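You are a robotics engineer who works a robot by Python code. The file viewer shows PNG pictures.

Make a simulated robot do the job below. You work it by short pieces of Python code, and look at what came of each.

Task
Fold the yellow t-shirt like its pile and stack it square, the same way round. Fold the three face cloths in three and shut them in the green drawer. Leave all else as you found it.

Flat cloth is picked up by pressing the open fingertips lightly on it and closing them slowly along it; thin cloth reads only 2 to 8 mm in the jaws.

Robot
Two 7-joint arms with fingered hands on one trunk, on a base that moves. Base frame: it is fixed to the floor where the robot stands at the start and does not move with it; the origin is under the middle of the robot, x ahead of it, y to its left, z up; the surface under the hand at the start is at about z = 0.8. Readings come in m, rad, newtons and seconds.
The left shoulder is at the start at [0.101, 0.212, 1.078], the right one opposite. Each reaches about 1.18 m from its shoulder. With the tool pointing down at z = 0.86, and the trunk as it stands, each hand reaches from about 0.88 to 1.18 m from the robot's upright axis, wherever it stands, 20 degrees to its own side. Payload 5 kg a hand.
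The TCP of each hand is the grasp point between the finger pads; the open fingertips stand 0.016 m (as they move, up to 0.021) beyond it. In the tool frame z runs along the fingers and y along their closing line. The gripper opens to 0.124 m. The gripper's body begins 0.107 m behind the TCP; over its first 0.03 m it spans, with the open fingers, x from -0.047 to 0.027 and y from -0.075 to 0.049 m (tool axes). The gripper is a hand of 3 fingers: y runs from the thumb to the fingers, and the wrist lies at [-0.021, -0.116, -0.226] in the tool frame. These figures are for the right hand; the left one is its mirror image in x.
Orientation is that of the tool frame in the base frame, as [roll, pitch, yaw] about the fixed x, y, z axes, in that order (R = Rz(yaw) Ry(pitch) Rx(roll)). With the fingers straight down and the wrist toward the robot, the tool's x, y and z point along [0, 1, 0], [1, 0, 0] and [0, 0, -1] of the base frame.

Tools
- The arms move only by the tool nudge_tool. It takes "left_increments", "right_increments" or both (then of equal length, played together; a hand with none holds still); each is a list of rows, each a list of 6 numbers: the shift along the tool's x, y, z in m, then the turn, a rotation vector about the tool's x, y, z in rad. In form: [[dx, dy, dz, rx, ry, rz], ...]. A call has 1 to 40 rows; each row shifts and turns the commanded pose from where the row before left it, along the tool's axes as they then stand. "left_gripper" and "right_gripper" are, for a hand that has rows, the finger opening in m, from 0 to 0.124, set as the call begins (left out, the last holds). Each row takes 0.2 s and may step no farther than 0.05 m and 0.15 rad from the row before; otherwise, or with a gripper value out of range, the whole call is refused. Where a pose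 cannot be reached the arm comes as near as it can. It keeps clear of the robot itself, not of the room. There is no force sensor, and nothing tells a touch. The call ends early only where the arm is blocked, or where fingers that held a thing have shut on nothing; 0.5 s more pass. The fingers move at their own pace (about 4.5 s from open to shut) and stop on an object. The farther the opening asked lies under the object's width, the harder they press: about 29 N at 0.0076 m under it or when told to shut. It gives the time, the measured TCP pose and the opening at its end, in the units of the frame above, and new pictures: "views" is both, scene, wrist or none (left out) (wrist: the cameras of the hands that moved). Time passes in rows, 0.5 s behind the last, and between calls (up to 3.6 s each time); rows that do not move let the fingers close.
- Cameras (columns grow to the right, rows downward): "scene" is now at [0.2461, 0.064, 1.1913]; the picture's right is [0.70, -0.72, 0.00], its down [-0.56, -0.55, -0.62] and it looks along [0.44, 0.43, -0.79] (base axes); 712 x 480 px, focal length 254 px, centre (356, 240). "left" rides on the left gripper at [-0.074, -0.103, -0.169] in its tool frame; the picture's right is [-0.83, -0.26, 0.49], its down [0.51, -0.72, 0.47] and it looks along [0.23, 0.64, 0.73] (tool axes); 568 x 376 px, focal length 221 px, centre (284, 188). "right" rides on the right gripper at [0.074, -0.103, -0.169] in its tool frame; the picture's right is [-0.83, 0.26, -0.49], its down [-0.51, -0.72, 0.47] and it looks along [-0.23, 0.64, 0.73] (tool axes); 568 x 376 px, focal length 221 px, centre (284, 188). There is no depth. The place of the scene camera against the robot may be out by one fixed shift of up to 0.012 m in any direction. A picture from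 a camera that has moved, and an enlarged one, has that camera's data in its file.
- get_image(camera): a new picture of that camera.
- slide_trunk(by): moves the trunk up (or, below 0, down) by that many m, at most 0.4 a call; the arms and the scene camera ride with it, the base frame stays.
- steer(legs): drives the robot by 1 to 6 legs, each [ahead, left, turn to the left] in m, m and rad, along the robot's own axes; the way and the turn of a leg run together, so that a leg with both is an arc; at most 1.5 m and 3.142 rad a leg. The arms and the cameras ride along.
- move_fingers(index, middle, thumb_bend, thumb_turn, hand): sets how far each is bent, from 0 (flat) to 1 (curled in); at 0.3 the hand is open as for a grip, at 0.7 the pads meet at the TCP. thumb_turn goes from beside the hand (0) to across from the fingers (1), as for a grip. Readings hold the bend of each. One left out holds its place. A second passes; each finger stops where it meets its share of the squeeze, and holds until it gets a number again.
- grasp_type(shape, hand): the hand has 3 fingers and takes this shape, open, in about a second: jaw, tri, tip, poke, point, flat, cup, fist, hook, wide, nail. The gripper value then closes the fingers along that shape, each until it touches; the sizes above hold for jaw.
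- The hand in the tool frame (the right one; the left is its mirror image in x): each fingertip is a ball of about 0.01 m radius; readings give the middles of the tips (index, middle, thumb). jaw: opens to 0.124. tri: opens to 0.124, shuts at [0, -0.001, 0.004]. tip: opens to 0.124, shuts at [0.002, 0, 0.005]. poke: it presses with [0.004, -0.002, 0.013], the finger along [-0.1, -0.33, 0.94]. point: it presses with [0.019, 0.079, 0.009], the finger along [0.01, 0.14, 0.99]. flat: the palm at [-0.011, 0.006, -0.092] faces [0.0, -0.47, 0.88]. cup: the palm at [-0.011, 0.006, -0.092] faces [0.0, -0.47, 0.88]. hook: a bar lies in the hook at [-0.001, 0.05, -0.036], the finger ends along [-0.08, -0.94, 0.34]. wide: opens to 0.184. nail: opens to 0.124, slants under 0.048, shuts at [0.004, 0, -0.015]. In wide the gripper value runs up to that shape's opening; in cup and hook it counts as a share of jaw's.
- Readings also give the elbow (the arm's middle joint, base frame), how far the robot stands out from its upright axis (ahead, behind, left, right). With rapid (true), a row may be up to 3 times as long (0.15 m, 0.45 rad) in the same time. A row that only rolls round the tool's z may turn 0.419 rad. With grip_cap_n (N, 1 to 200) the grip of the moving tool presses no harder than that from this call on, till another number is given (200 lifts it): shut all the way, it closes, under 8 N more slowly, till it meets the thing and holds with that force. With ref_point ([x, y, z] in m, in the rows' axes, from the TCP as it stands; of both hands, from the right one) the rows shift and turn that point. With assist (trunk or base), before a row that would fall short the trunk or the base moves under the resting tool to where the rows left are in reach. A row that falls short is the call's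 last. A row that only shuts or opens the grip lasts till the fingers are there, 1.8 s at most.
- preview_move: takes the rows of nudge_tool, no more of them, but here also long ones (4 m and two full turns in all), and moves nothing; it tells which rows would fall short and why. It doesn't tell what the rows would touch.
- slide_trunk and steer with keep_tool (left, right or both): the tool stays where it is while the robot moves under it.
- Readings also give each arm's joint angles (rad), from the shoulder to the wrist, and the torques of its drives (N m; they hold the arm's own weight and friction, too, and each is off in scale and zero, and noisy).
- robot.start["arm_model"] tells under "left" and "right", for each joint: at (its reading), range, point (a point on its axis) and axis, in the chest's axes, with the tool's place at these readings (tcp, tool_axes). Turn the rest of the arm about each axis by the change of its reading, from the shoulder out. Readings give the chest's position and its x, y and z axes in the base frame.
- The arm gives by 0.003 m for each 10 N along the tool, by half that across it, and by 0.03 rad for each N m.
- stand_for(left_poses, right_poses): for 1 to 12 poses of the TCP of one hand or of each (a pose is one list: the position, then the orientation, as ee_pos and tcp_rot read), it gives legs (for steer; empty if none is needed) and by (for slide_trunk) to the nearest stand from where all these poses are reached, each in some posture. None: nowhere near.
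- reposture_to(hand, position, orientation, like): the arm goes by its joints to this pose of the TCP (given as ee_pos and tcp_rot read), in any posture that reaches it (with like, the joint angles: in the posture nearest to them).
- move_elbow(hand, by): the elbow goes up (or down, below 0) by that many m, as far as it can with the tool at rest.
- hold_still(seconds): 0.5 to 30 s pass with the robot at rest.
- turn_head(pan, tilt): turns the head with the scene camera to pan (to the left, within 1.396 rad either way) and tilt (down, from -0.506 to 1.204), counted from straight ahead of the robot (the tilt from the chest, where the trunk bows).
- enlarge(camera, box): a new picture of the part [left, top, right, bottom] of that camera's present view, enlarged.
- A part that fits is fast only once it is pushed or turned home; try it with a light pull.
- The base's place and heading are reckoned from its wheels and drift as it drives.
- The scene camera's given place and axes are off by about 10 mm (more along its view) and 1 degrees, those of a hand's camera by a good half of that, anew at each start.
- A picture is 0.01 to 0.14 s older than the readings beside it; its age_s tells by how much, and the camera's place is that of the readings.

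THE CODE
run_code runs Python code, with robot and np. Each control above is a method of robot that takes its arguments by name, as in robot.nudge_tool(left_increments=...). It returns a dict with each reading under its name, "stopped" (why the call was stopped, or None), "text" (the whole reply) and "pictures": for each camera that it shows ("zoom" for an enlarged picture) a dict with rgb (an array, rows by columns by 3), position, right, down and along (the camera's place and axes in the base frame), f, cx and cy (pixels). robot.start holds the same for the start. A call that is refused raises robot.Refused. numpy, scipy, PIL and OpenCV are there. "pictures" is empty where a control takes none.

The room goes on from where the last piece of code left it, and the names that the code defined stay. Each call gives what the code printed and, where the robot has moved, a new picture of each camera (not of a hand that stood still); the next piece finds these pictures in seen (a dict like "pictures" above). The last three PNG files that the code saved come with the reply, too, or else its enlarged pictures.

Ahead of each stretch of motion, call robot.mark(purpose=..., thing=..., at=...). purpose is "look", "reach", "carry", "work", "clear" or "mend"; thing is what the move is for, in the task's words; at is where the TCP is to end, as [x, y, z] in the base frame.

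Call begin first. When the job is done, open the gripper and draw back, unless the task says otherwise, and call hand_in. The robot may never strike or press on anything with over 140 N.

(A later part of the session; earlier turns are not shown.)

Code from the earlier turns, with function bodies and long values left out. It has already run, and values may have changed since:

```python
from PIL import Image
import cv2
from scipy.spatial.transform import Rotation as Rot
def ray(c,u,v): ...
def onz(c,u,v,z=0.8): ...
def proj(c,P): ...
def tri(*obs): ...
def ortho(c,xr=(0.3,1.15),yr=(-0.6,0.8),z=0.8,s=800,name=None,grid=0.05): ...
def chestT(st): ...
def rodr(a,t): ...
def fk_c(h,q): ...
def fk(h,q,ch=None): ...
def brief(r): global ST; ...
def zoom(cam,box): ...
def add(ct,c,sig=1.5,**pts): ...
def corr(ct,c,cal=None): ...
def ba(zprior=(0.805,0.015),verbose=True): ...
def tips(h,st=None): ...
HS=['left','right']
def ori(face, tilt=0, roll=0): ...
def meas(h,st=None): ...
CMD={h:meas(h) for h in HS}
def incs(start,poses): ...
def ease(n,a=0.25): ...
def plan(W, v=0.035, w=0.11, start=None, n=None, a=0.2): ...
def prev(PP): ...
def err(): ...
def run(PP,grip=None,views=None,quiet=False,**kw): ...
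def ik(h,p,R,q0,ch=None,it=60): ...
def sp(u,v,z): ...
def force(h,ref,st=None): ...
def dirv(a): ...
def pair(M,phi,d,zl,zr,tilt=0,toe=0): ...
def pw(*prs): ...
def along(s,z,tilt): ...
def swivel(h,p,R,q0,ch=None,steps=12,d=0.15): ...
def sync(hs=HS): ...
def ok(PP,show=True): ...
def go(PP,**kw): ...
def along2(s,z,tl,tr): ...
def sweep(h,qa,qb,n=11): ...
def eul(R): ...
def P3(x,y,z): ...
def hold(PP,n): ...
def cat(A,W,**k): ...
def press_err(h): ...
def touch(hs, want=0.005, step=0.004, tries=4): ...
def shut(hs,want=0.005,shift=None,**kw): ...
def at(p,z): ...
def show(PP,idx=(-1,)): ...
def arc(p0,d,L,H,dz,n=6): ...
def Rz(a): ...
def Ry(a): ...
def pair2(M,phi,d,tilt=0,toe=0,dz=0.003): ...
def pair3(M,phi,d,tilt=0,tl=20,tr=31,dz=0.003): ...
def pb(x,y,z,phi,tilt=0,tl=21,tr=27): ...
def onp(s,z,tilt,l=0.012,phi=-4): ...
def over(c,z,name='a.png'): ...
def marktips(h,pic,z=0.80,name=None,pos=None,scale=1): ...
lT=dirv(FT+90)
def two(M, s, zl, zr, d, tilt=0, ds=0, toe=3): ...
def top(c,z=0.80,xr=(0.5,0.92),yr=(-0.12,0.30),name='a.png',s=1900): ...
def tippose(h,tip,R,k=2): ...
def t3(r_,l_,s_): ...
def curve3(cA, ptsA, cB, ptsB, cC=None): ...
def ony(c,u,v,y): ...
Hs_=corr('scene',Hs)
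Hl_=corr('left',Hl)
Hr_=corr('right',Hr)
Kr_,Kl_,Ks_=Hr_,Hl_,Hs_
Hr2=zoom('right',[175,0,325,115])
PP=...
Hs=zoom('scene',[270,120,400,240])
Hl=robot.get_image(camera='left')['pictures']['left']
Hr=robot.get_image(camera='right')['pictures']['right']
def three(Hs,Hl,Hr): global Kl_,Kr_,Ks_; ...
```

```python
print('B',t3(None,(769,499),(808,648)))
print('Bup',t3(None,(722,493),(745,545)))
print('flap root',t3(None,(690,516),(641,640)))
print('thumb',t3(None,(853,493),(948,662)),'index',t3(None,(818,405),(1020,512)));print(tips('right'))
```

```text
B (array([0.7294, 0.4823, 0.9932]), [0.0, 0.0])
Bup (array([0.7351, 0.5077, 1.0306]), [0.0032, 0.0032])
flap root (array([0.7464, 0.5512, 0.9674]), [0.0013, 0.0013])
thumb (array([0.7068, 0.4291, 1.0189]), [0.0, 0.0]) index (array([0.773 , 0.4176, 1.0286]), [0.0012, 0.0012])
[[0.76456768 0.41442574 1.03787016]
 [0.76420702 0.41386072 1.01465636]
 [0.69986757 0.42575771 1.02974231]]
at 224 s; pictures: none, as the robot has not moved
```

```python
RR=ori(-10,0,74)
PP=plan({'right':[(P3(0.720,0.46,1.028),ori(-10,0,78)),(P3(0.724,0.505,1.019),RR)]},v=0.02)
r=go(PP,grip={'right':0.03},quiet=True)
s0=zoom('scene',[300,160,400,230])
r=run(hold({'right':[CMD['right']]},5),grip={'right':0})
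s1=zoom('scene',[300,160,400,230]);l1=zoom('left',[330,180,480,290])
```

```text
t 228.7 stopped None
left [0.6995, 0.5509, 1.2205] [3.142, -0.002, 1.672] w 0.0 q [1.894, 1.045, -1.464, 2.187, 1.11, -1.487, 1.239] elb [0.3718, 0.9451, 1.385]
right [0.7244, 0.505, 1.0191] [3.135, -1.295, 1.402] w 0.0 q [0.768, 0.48, -1.0, 1.936, 0.042, -0.562, 2.086] elb [0.346, -0.0688, 0.989]
chest [0.0837, 0.3372, 1.3589] [0.9748, -0.0001, -0.2231] base [0.0796, 0.3342, 0.001] trunk [-0.537, 0.026]
left err mm [-0.5  0.9  0.5] deg [ 0.1  0.  -0.2] tq [45.97, -1.68, 10.07, -4.63, -1.57, 0.88, -0.3] tips [[-0.0088, 0.0053, 0.0058], [0.0165, 0.0052, 0.0034], [0.0023, -0.0111, 0.0048]]
right err mm [0.4 0.  0.1] deg [ 0.2 -0.1 -0. ] tq [30.8, -0.67, 11.25, 13.53, -0.52, 1.38, -0.09] tips [[0.0098, 0.0058, 0.006], [-0.0159, 0.0068, 0.0055], [-0.0019, -0.0101, 0.004]]
at 229 s; pictures: scene, right, 334_zoom.png, 336_zoom.png, 337_zoom.png
```

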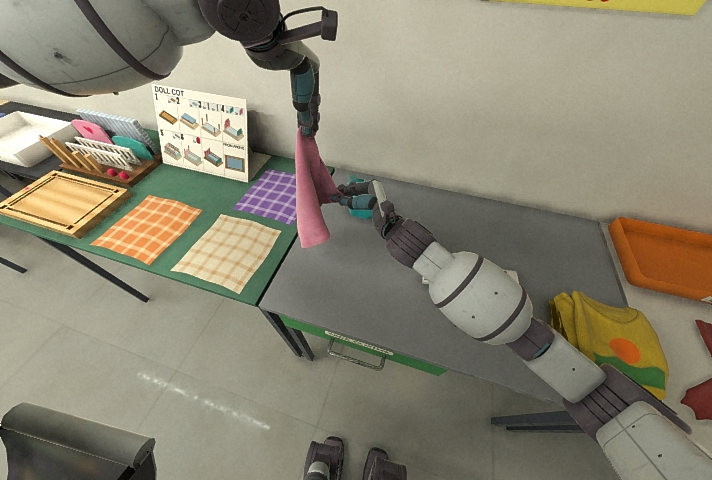

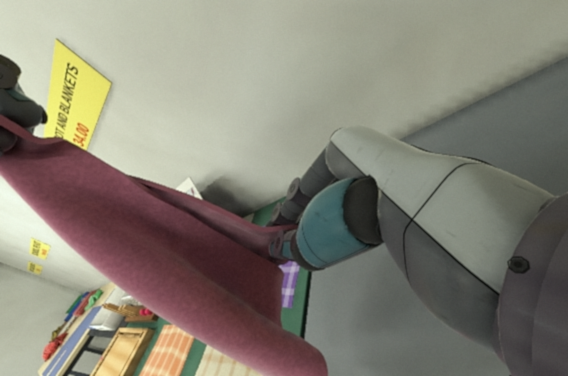

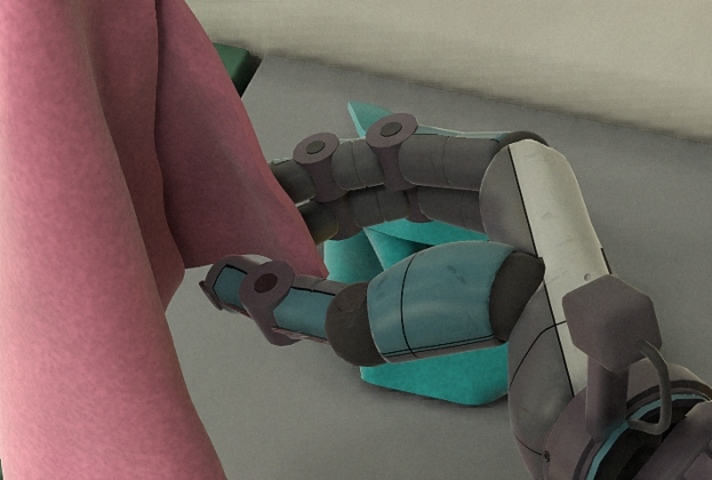

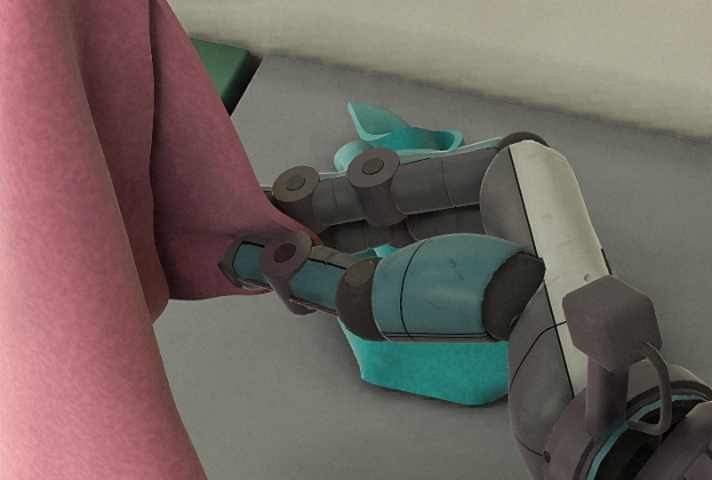

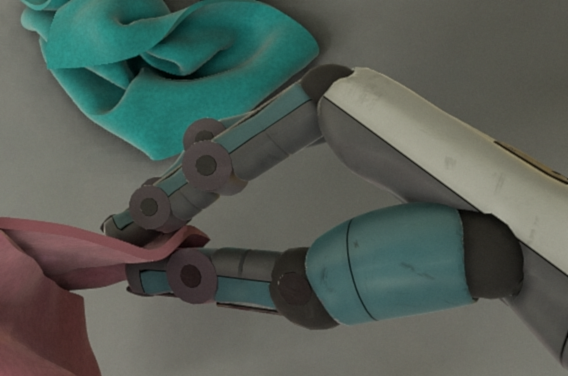

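```python
robot.mark(purpose="work",thing="pink face cloth",at=[0.76,0.33,1.10])
Wl=[];Wr=[]
for k,(ang,mx,my,mz,fl,ro) in enumerate([(52,0.725,0.49,1.115,-22,50),(25,0.745,0.455,1.105,-55,24),(-2,0.765,0.43,1.095,-82,0)]):
    d=0.204*(lT*np.cos(np.radians(ang))+np.array([0,0,np.sin(np.radians(ang))]));M=P3(mx,my,mz)
    Wl.append((M+d/2,ori(fl,0)));Wr.append((M-d/2,ori(-6,0,ro)))
PP=plan({'left':Wl,'right':Wr},v=0.025,w=0.11)
r=go(PP)
three(zoom('scene',[270,100,440,250]),robot.get_image(camera='left')['pictures']['left'],robot.get_image(camera='right')['pictures']['right'])
```

```text
t 232.9 stopped None
left [0.7748, 0.5315, 1.0924] [3.134, 0.004, 0.139] w 0.0 q [1.627, 0.916, -1.414, 1.621, 1.941, -1.131, -0.834] elb [0.4189, 0.907, 1.3082]
right [0.7556, 0.3291, 1.0986] [3.14, 0.002, 1.466] w 0.0 q [1.566, 0.567, -1.372, 1.967, 0.777, -1.627, 1.408] elb [0.516, -0.102, 1.267]
chest [0.083, 0.3372, 1.3595] [0.9754, -0.0001, -0.2206] base [0.0796, 0.3342, 0.001] trunk [-0.537, 0.026]
left err mm [0. 0. 1.] deg [-0.5  0.2 -0. ] tq [57.39, 8.89, 10.89, -0.45, 0.67, 0.89, -0.36] tips [[-0.0088, 0.0053, 0.0058], [0.0156, 0.0027, 0.004], [-0.0001, -0.0107, 0.0053]]
right err mm [0.4 0.6 0. ] deg [-0.1 -0.1 -0. ] tq [42.3, 0.78, 17.12, 2.18, -1.11, -0.62, -0.12] tips [[0.0098, 0.0055, 0.0056], [-0.0158, 0.0074, 0.0058], [-0.0024, -0.0096, 0.0047]]
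at 233 s; pictures: scene, right, left, a.png, b.png, c.png
```

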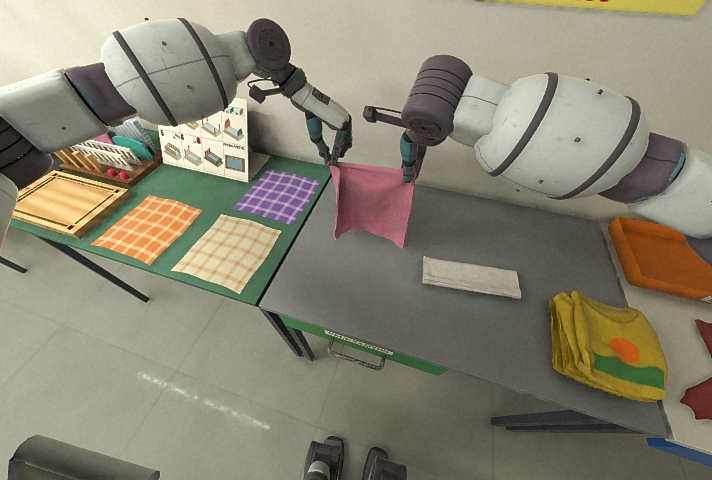

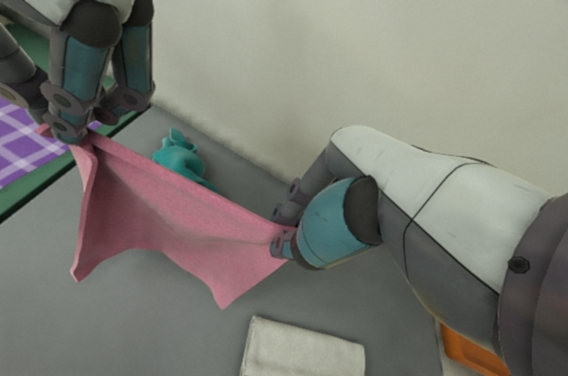

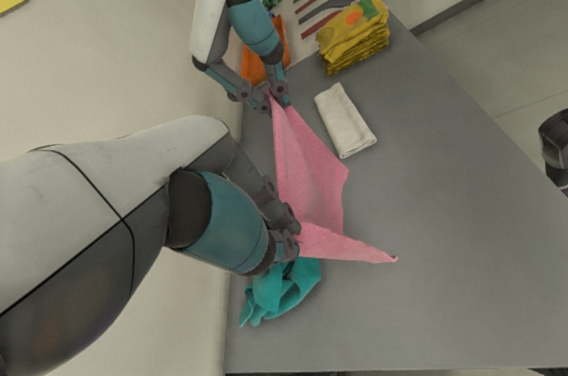

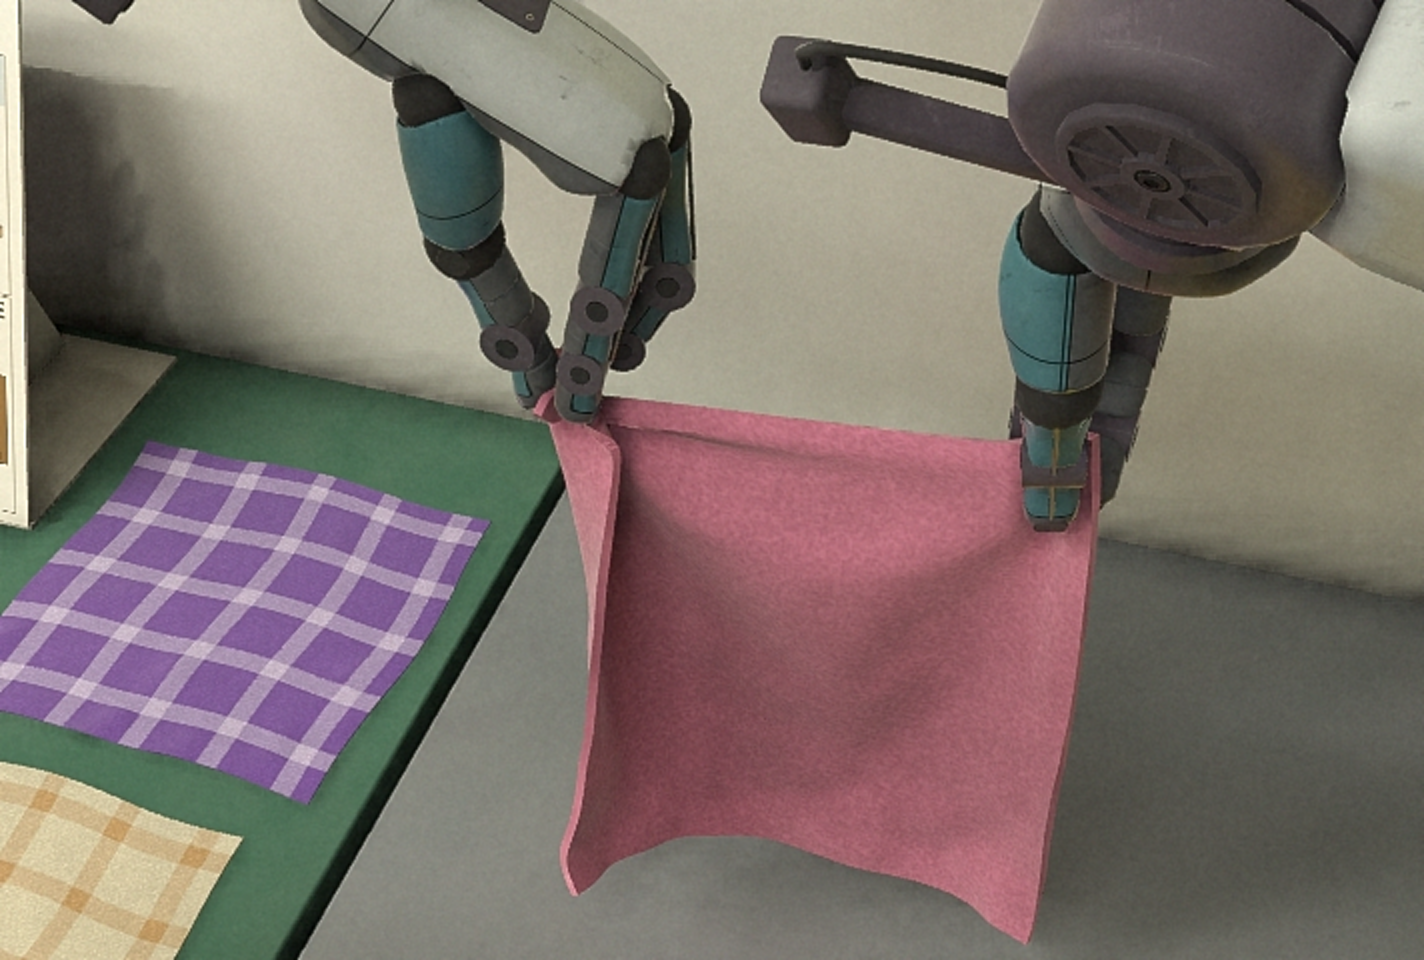

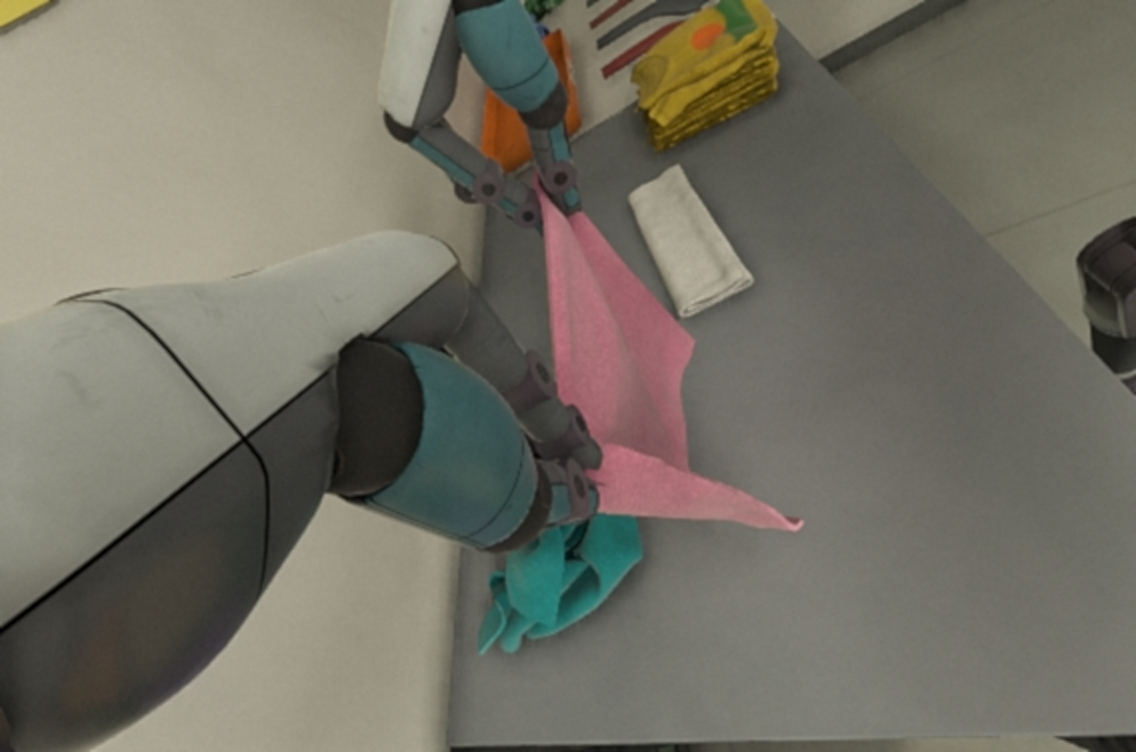

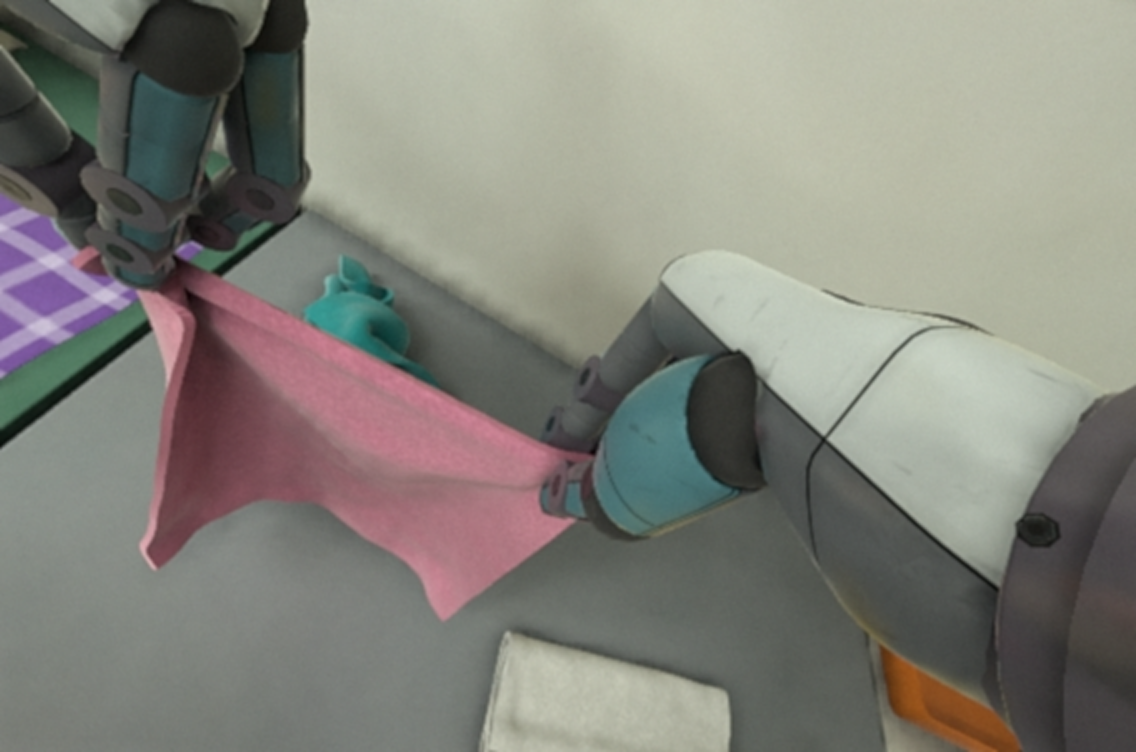

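```python
PP=plan({'left':[(CMD['left'][0]+[0.003,-0.002,0],ori(-152,0))]},w=0.12)
PT=cat({'left':PP['left'],'right':[CMD['right']]*len(PP['left'])},{'left':[(P3(0.55,0.55,0.885),ori(-152,0)),(P3(0.63,0.545,0.835),Ry(25)@ori(-152,0))],'right':[(P3(0.53,0.35,0.895),ori(-6,0)),(P3(0.62,0.34,0.84),ori(-6,-45))]})
ok(PT);show(PT,idx=(len(PP['left'])-1,-1,-8))
r=go(PP)
three(zoom('scene',[270,100,440,260]),robot.get_image(camera='left')['pictures']['left'],robot.get_image(camera='right')['pictures']['right'])
```

```text
['every row is in reach']
left 12 [ 1.67  0.61 -1.43  1.25  2.05 -1.86 -1.93] 0.0 elb [0.51 0.8  1.31] wr [0.89 0.56 1.32]
left 25 [ 1.33  0.87 -1.55  1.71  1.95 -1.54 -1.86] 0.0 elb [0.4  0.89 1.21] wr [0.7  0.59 1.07]
left 32 [ 1.33  0.59 -1.58  1.15  2.13 -1.85 -2.01] 0.0001 elb [0.48 0.79 1.17] wr [0.83 0.58 0.99]
right 12 [ 1.57  0.57 -1.37  1.97  0.78 -1.63  1.41] 0.0 elb [ 0.52 -0.1   1.27] wr [0.64 0.32 1.32]
right 25 [ 1.25  0.58 -1.59  2.18  0.61 -1.63  1.7 ] 0.0 elb [ 0.46 -0.11  1.14] wr [0.47 0.33 1.12]
right 32 [ 1.28  0.5  -1.46  1.65  1.24 -1.51  1.24] 0.0001 elb [ 0.48 -0.07  1.14] wr [0.69 0.31 1.08]
t 238.7 stopped None
left [0.7776, 0.5298, 1.0931] [-3.138, 0.0, -1.079] w 0.0 q [1.667, 0.618, -1.422, 1.257, 2.047, -1.864, -1.918] elb [0.5109, 0.7971, 1.3069]
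right [0.7556, 0.3285, 1.0986] [3.14, 0.0, 1.466] w 0.0 q [1.567, 0.567, -1.37, 1.969, 0.777, -1.628, 1.408] elb [0.5159, -0.102, 1.2661]
chest [0.0833, 0.3369, 1.359] [0.975, -0.0001, -0.2224] base [0.0796, 0.3342, 0.001] trunk [-0.537, 0.026]
left err mm [-0.2  0.3  1.7] deg [ 0.1 -0.2  0.2] tq [67.06, 3.69, 8.98, 0.4, 1.61, -0.26, -0.36] tips [[-0.0088, 0.0053, 0.0058], [0.0147, 0.003, 0.0045], [-0.001, -0.0101, 0.0048]]
right err mm [ 0.4 -0.   0. ] deg [-0.  -0.1 -0. ] tq [42.26, 0.61, 18.49, 2.58, -1.0, 0.3, 0.01] tips [[0.0098, 0.0055, 0.0056], [-0.0158, 0.0074, 0.0058], [-0.0024, -0.0096, 0.0047]]
at 239 s; pictures: scene, left, a.png, b.png, c.png
```

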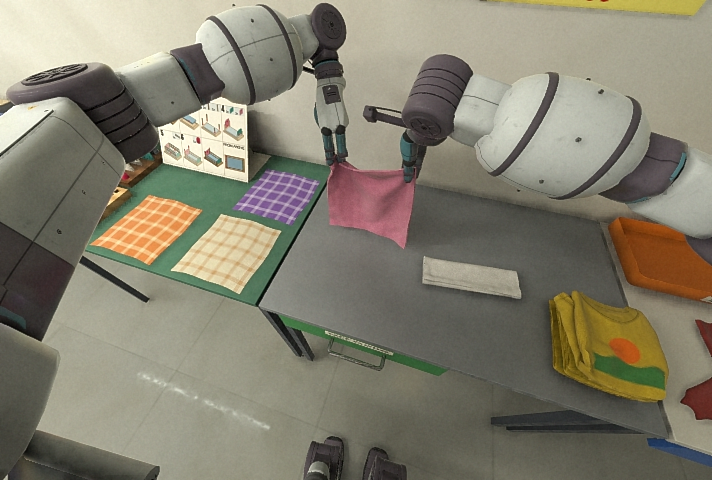

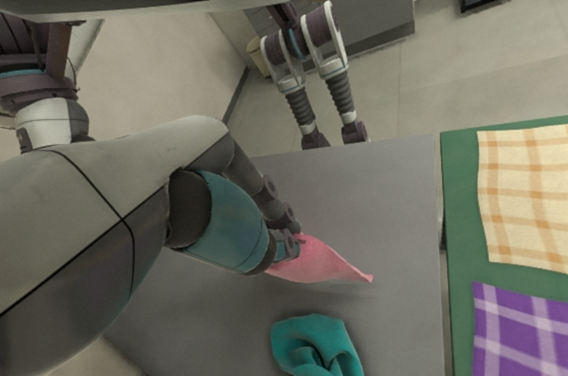

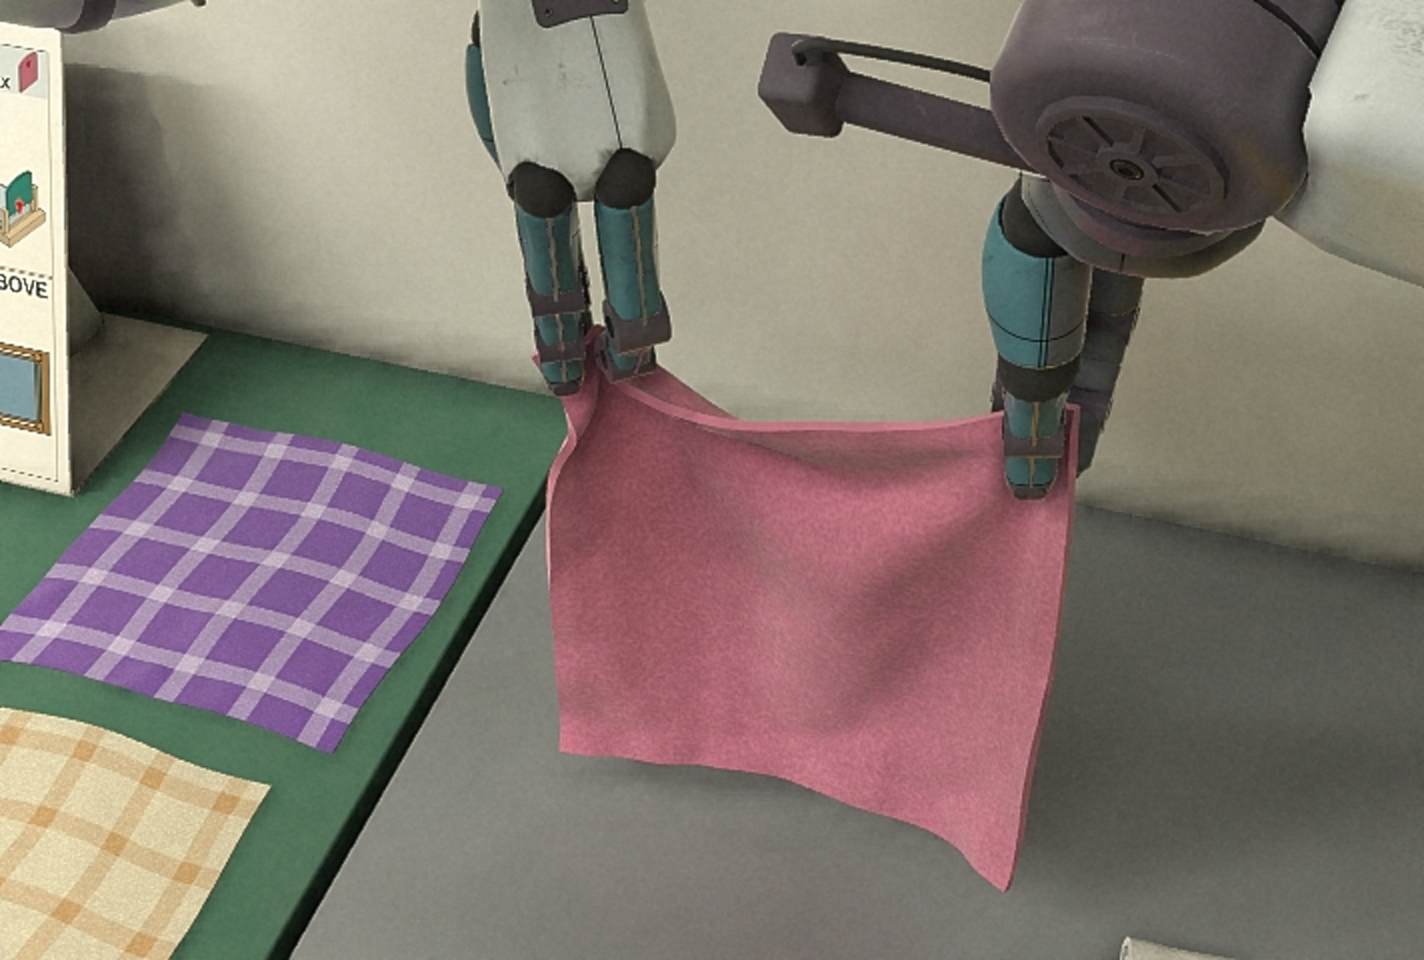

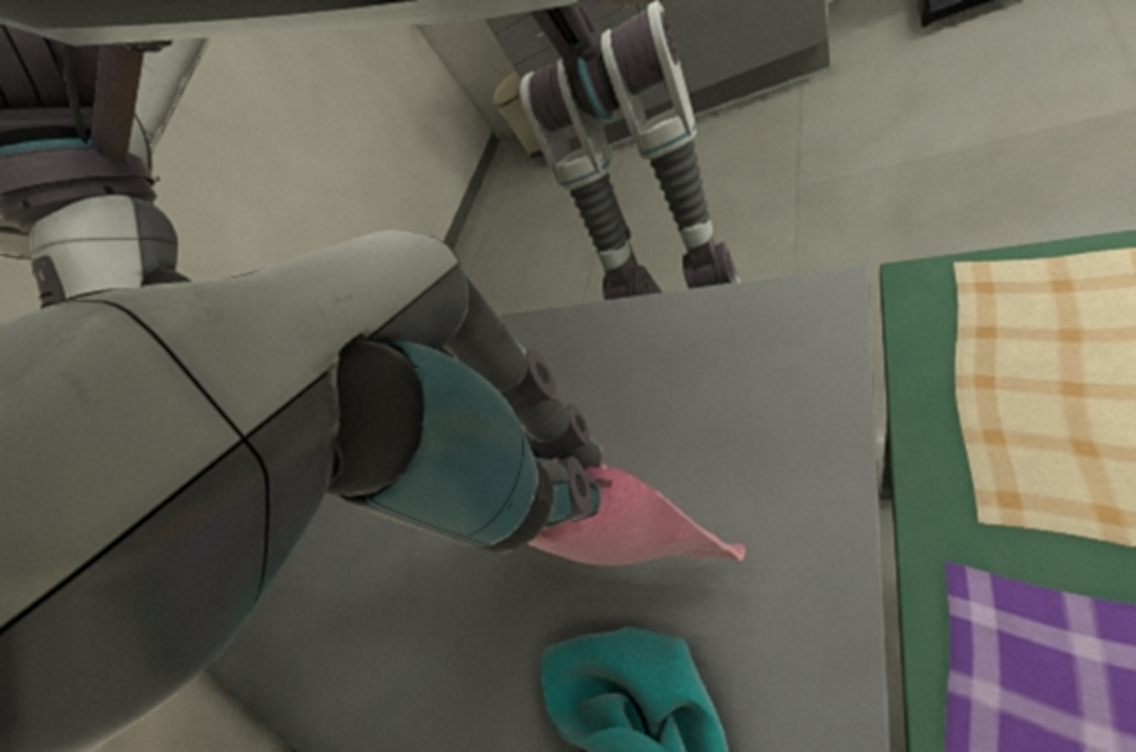

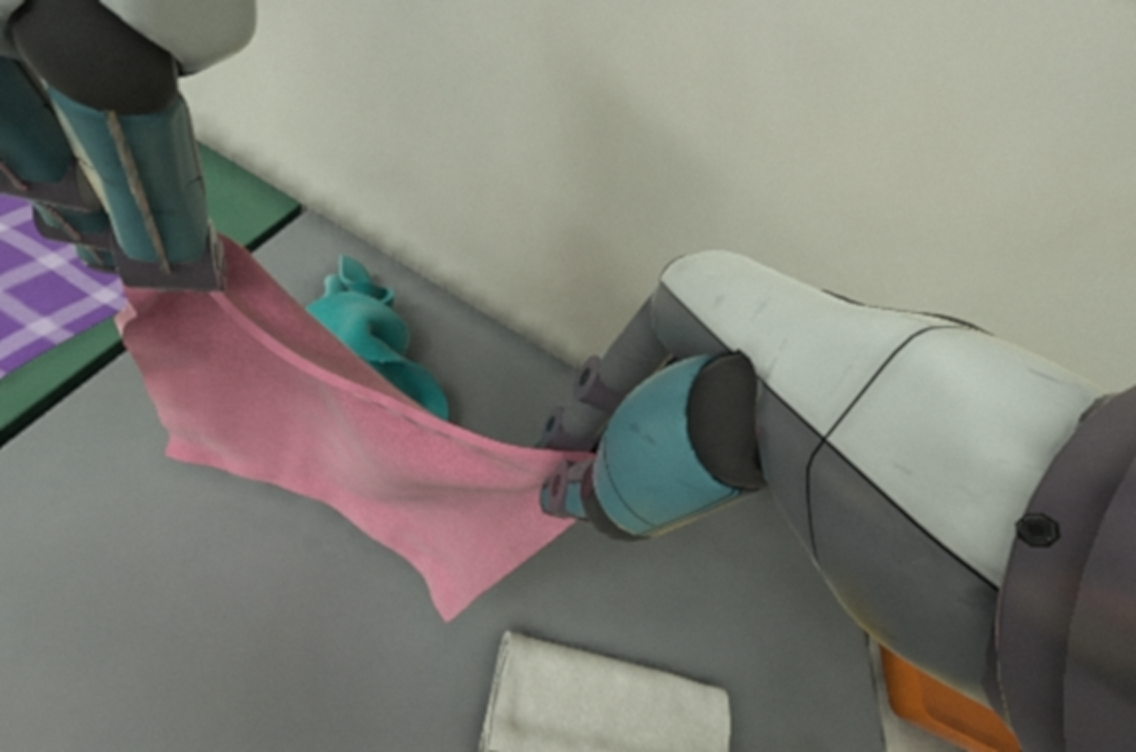

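```python
print('BL',t3((166,455),(745,555),(559,750)));print('BR',t3((448,622),None,(1006,890)))
print('mid',t3((325,503),None,(790,778)));print('TR',t3(None,None,(1078,405)) if False else '')
```

```text
BL (array([0.7659, 0.5551, 0.8296]), [0.0044, 0.0039, 0.001])
BR (array([0.7066, 0.2977, 0.8487]), [0.0012, 0.0012])
mid (array([0.772 , 0.4265, 0.83  ]), [0.0032, 0.0032])
TR
at 239 s; pictures: none, as the robot has not moved
```

```python
def tw(x,y,z,d=0.211,fl=-152,dz=0.002):
    M=P3(x,y,z);return (M+lT*d/2,ori(fl,0)),(M-lT*d/2+[0,0,dz],ori(-6,0))
PP=plan(pw(tw(0.760,0.43,1.062),tw(0.70,0.435,1.036),tw(0.60,0.444,0.966),tw(0.518,0.452,0.895)),v=0.022)
r=go(PP)
c=zoom('scene',[280,225,430,340]);Cp=corr('scene',c)
top(Cp,xr=(0.42,0.82),yr=(0.23,0.67));Image.fromarray(c['rgb']).save('b.png')
```

```text
t 243.8 stopped None
left [0.528, 0.5564, 0.8957] [-3.138, 0.0, -1.079] w 0.0 q [1.353, 0.984, -1.529, 1.923, 1.866, -1.457, -1.787] elb [0.3699, 0.9271, 1.2299]
right [0.5091, 0.3467, 0.8968] [3.138, -0.002, 1.468] w 0.0 q [1.232, 0.565, -1.686, 2.34, 0.311, -1.794, 1.808] elb [0.459, -0.1011, 1.1253]
chest [0.0834, 0.3371, 1.359] [0.975, -0.0001, -0.2223] base [0.0796, 0.3342, 0.001] trunk [-0.537, 0.026]
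left err mm [-0.1 -0.6  0.7] deg [ 0.1 -0.2  0.2] tq [44.25, 14.49, 8.54, 5.3, 1.67, -0.13, -0.33] tips [[-0.0088, 0.0053, 0.0058], [0.0147, 0.003, 0.0045], [-0.001, -0.0101, 0.0048]]
right err mm [ 1.2 -0.3 -0.2] deg [ 0.1 -0.2  0.1] tq [29.68, 2.1, 12.49, 10.11, -1.08, -0.28, -0.05] tips [[0.0098, 0.0055, 0.0056], [-0.0158, 0.0074, 0.0058], [-0.0024, -0.0096, 0.0047]]
at 244 s; pictures: scene, right, left, a.png, b.png
```

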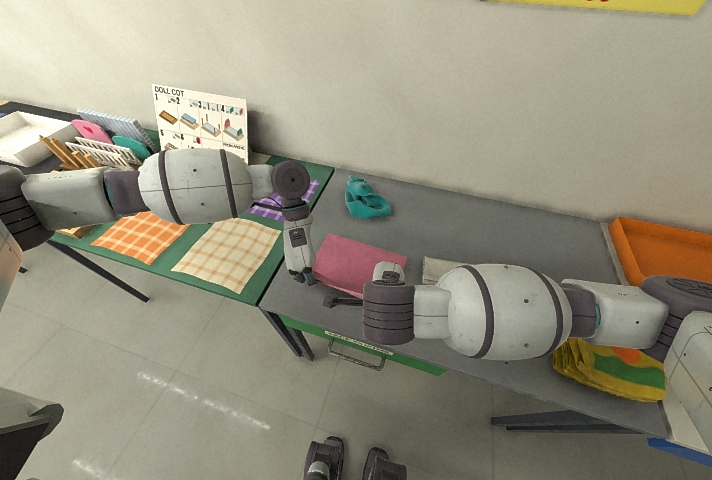

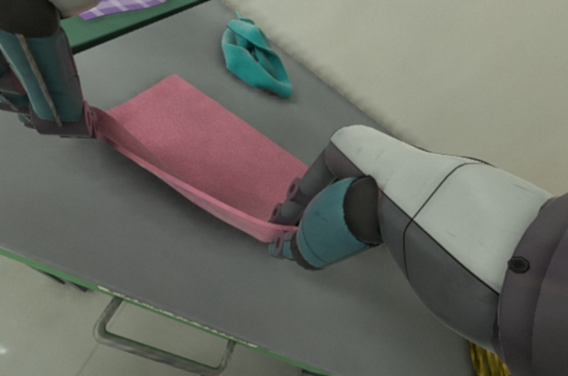

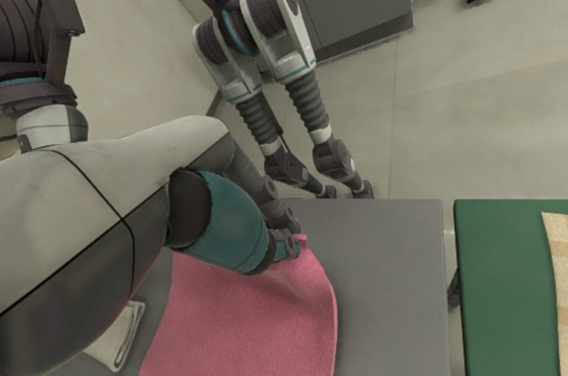

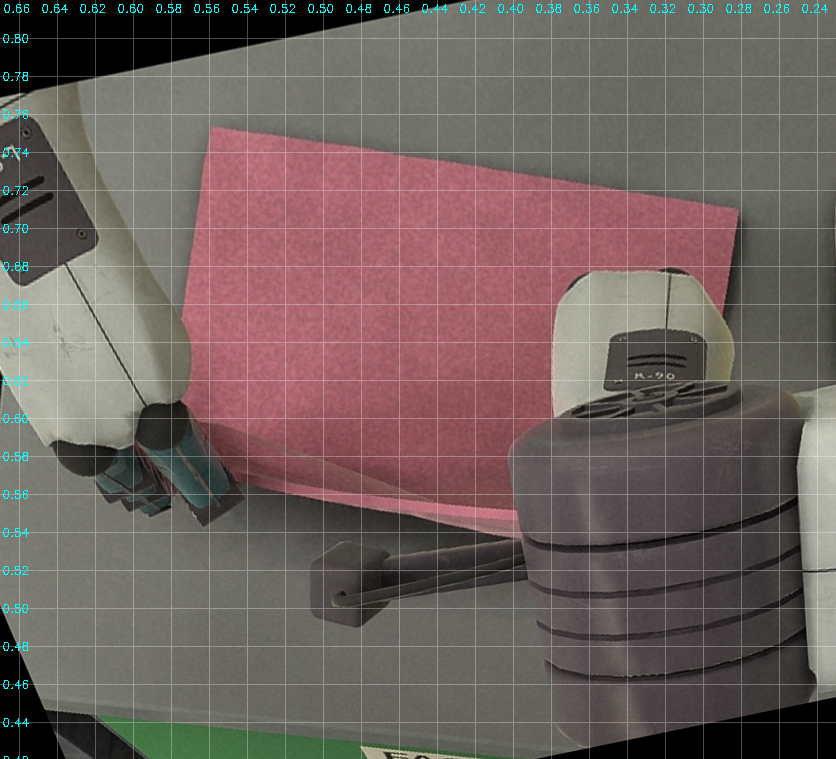

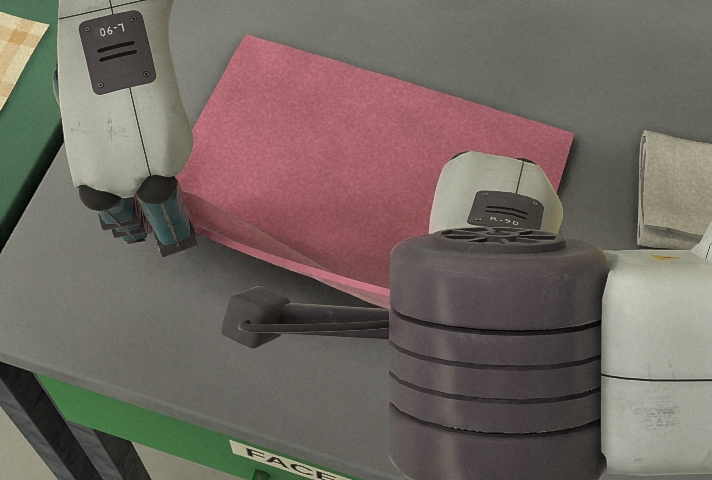

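```python
import inspect
for h in HS: print(h, meas(h)[0], CMD[h][0])
```

```text
left [0.528  0.5564 0.8957] [0.52811173 0.5570143  0.895     ]
right [0.5091 0.3467 0.8968] [0.50788827 0.3469857  0.897     ]
at 244 s; pictures: none, as the robot has not moved
```

```python
Hs=robot.get_image(camera='scene')['pictures']['scene'];Hl=robot.get_image(camera='left')['pictures']['left'];Hr=robot.get_image(camera='right')['pictures']['right']
three(Hs,Hl,Hr)
for h in HS: print(h,eul(CMD[h][1]),tips(h).round(3))
```

```text
left [3.141592653589793, 0.0, -1.0821041362364845] [[0.519 0.562 0.89 ]
 [0.532 0.542 0.891]
 [0.536 0.562 0.891]]
right [3.141592653589793, 0.0, 1.466076571675237] [[0.516 0.356 0.891]
 [0.515 0.33  0.891]
 [0.499 0.345 0.892]]
at 244 s; pictures: a.png, b.png, c.png
```

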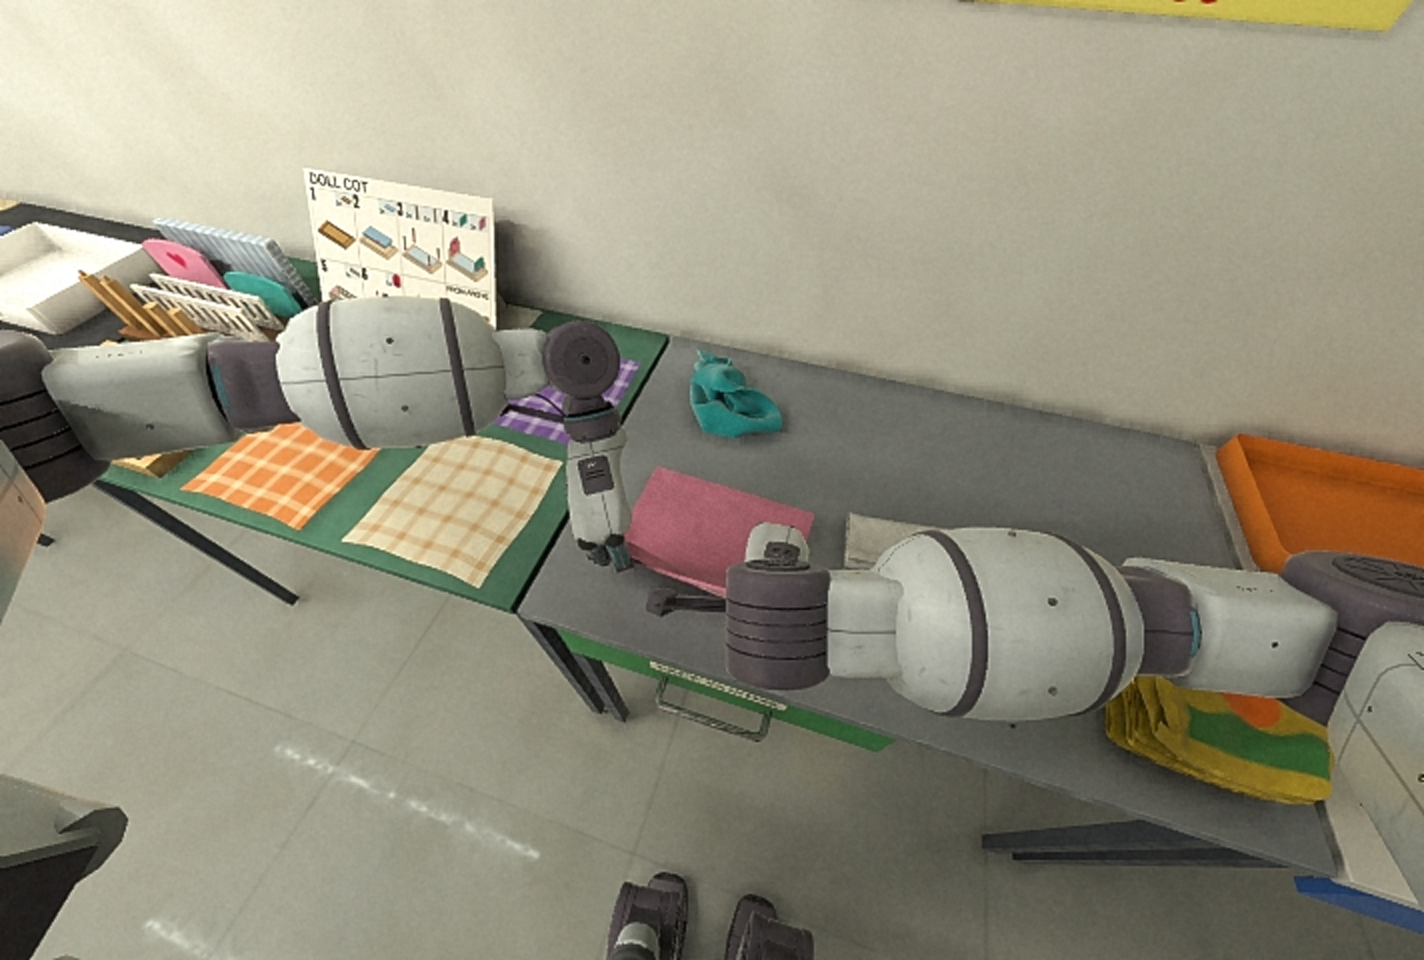

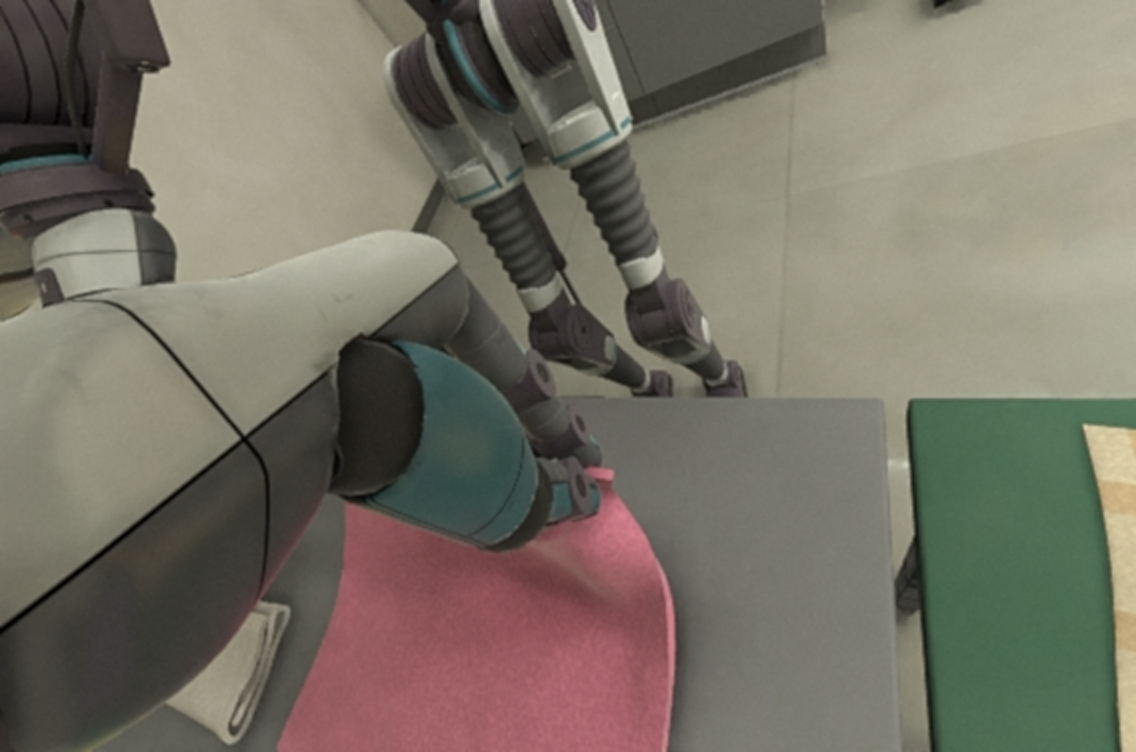

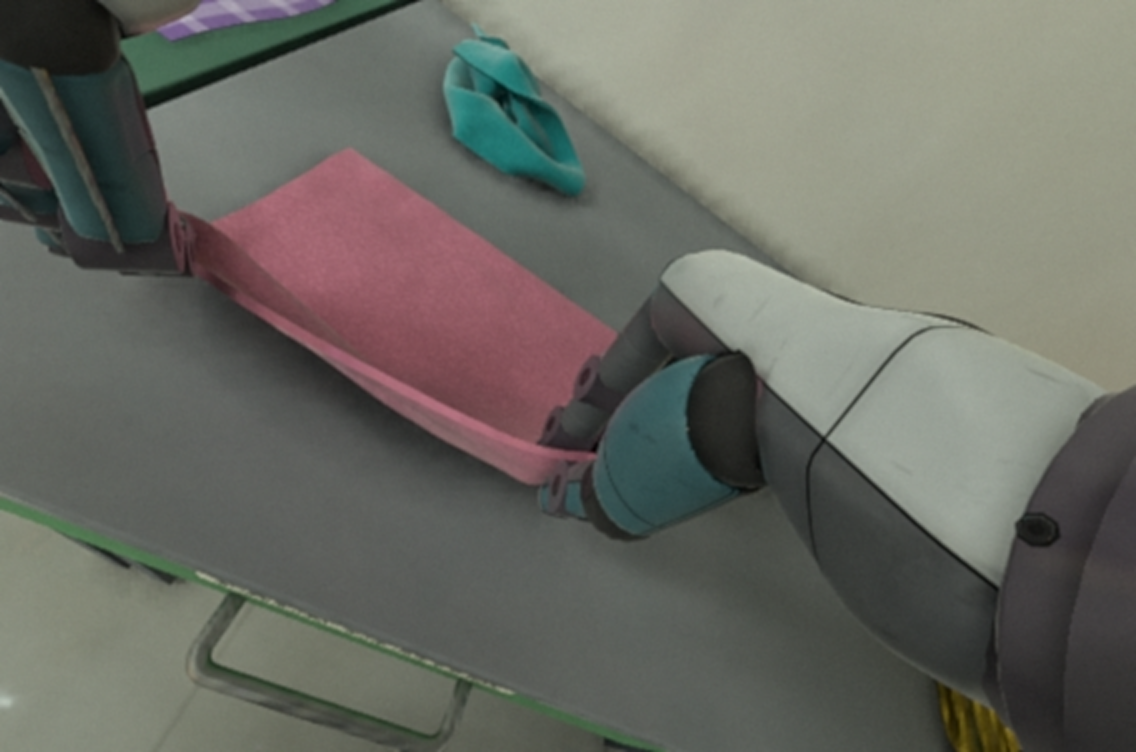

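```python
RL0=ori(-152,0)
def RyW(deg,axis=-8.8):
    return Rot.from_rotvec(np.radians(deg)*dirv(axis+90)).as_matrix()
W={'left':[((0.560,0.556,0.874),RyW(8)@RL0),((0.597,0.552,0.860),RyW(17)@RL0),((0.626,0.548,0.836),RyW(25)@RL0)],
   'right':[((0.534,0.342,0.876),ori(-8,-14)),((0.566,0.337,0.862),ori(-8,-31)),((0.593,0.334,0.839),ori(-8,-46))]}
PP=plan(W,v=0.018,w=0.10)
print(len(PP['left']));show(PP);print(ok(PP))
print(dirv(10), (RyW(25)@RL0)[:,2], ori(-8,-46)[:,2])
```

```text
11
left 10 [ 1.34  0.59 -1.59  1.18  2.1  -1.85 -1.96] 0.0001 elb [0.48 0.79 1.17] wr [0.82 0.57 1.  ]
right 10 [ 1.24  0.54 -1.43  1.72  1.23 -1.53  1.3 ] 0.0001 elb [ 0.47 -0.09  1.13] wr [0.67 0.3  1.08]
['every row is in reach']
True
[0.98480775 0.17364818 0.        ] [-0.41764336  0.06465461 -0.90630779] [-0.71233923  0.10011275 -0.69465837]
at 244 s; pictures: scene
```

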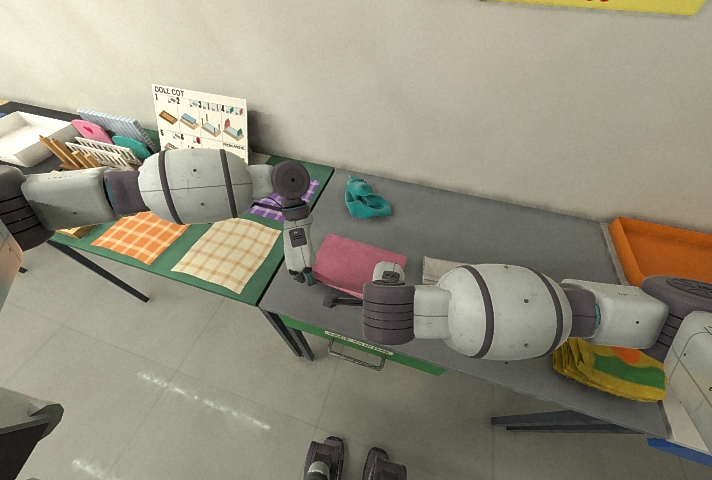

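```python
robot.mark(purpose='work',thing='pink face cloth',at=[0.61,0.44,0.838])
r=go(PP,views='both')
P=r['pictures'];three(P['scene'],P['left'],P['right'])
```

```text
t 246.8 stopped None
left [0.6252, 0.5474, 0.8367] [2.788, 0.253, -1.126] w 0.0 q [1.339, 0.597, -1.58, 1.19, 2.098, -1.85, -1.957] elb [0.4759, 0.788, 1.1709]
right [0.5932, 0.3337, 0.8387] [-2.34, 0.003, 1.435] w 0.0 q [1.244, 0.538, -1.44, 1.719, 1.232, -1.529, 1.297] elb [0.4711, -0.089, 1.1338]
chest [0.0835, 0.3369, 1.3589] [0.9749, -0.0001, -0.2226] base [0.0796, 0.3342, 0.001] trunk [-0.537, 0.026]
left err mm [-0.8 -0.6  0.7] deg [-0.1 -0.3  0.1] tq [61.92, 10.72, 7.79, 2.94, 1.68, -0.86, -0.31] tips [[-0.0088, 0.0053, 0.0058], [0.0147, 0.003, 0.0045], [-0.001, -0.0101, 0.0048]]
right err mm [ 0.2 -0.3 -0.3] deg [-0.2 -0.   0.2] tq [39.72, 2.72, 15.65, 7.46, 0.17, -0.16, -0.04] tips [[0.0098, 0.0055, 0.0056], [-0.0159, 0.006, 0.0047], [-0.0019, -0.0097, 0.0037]]
at 247 s; pictures: scene, right, left, a.png, b.png, c.png
```

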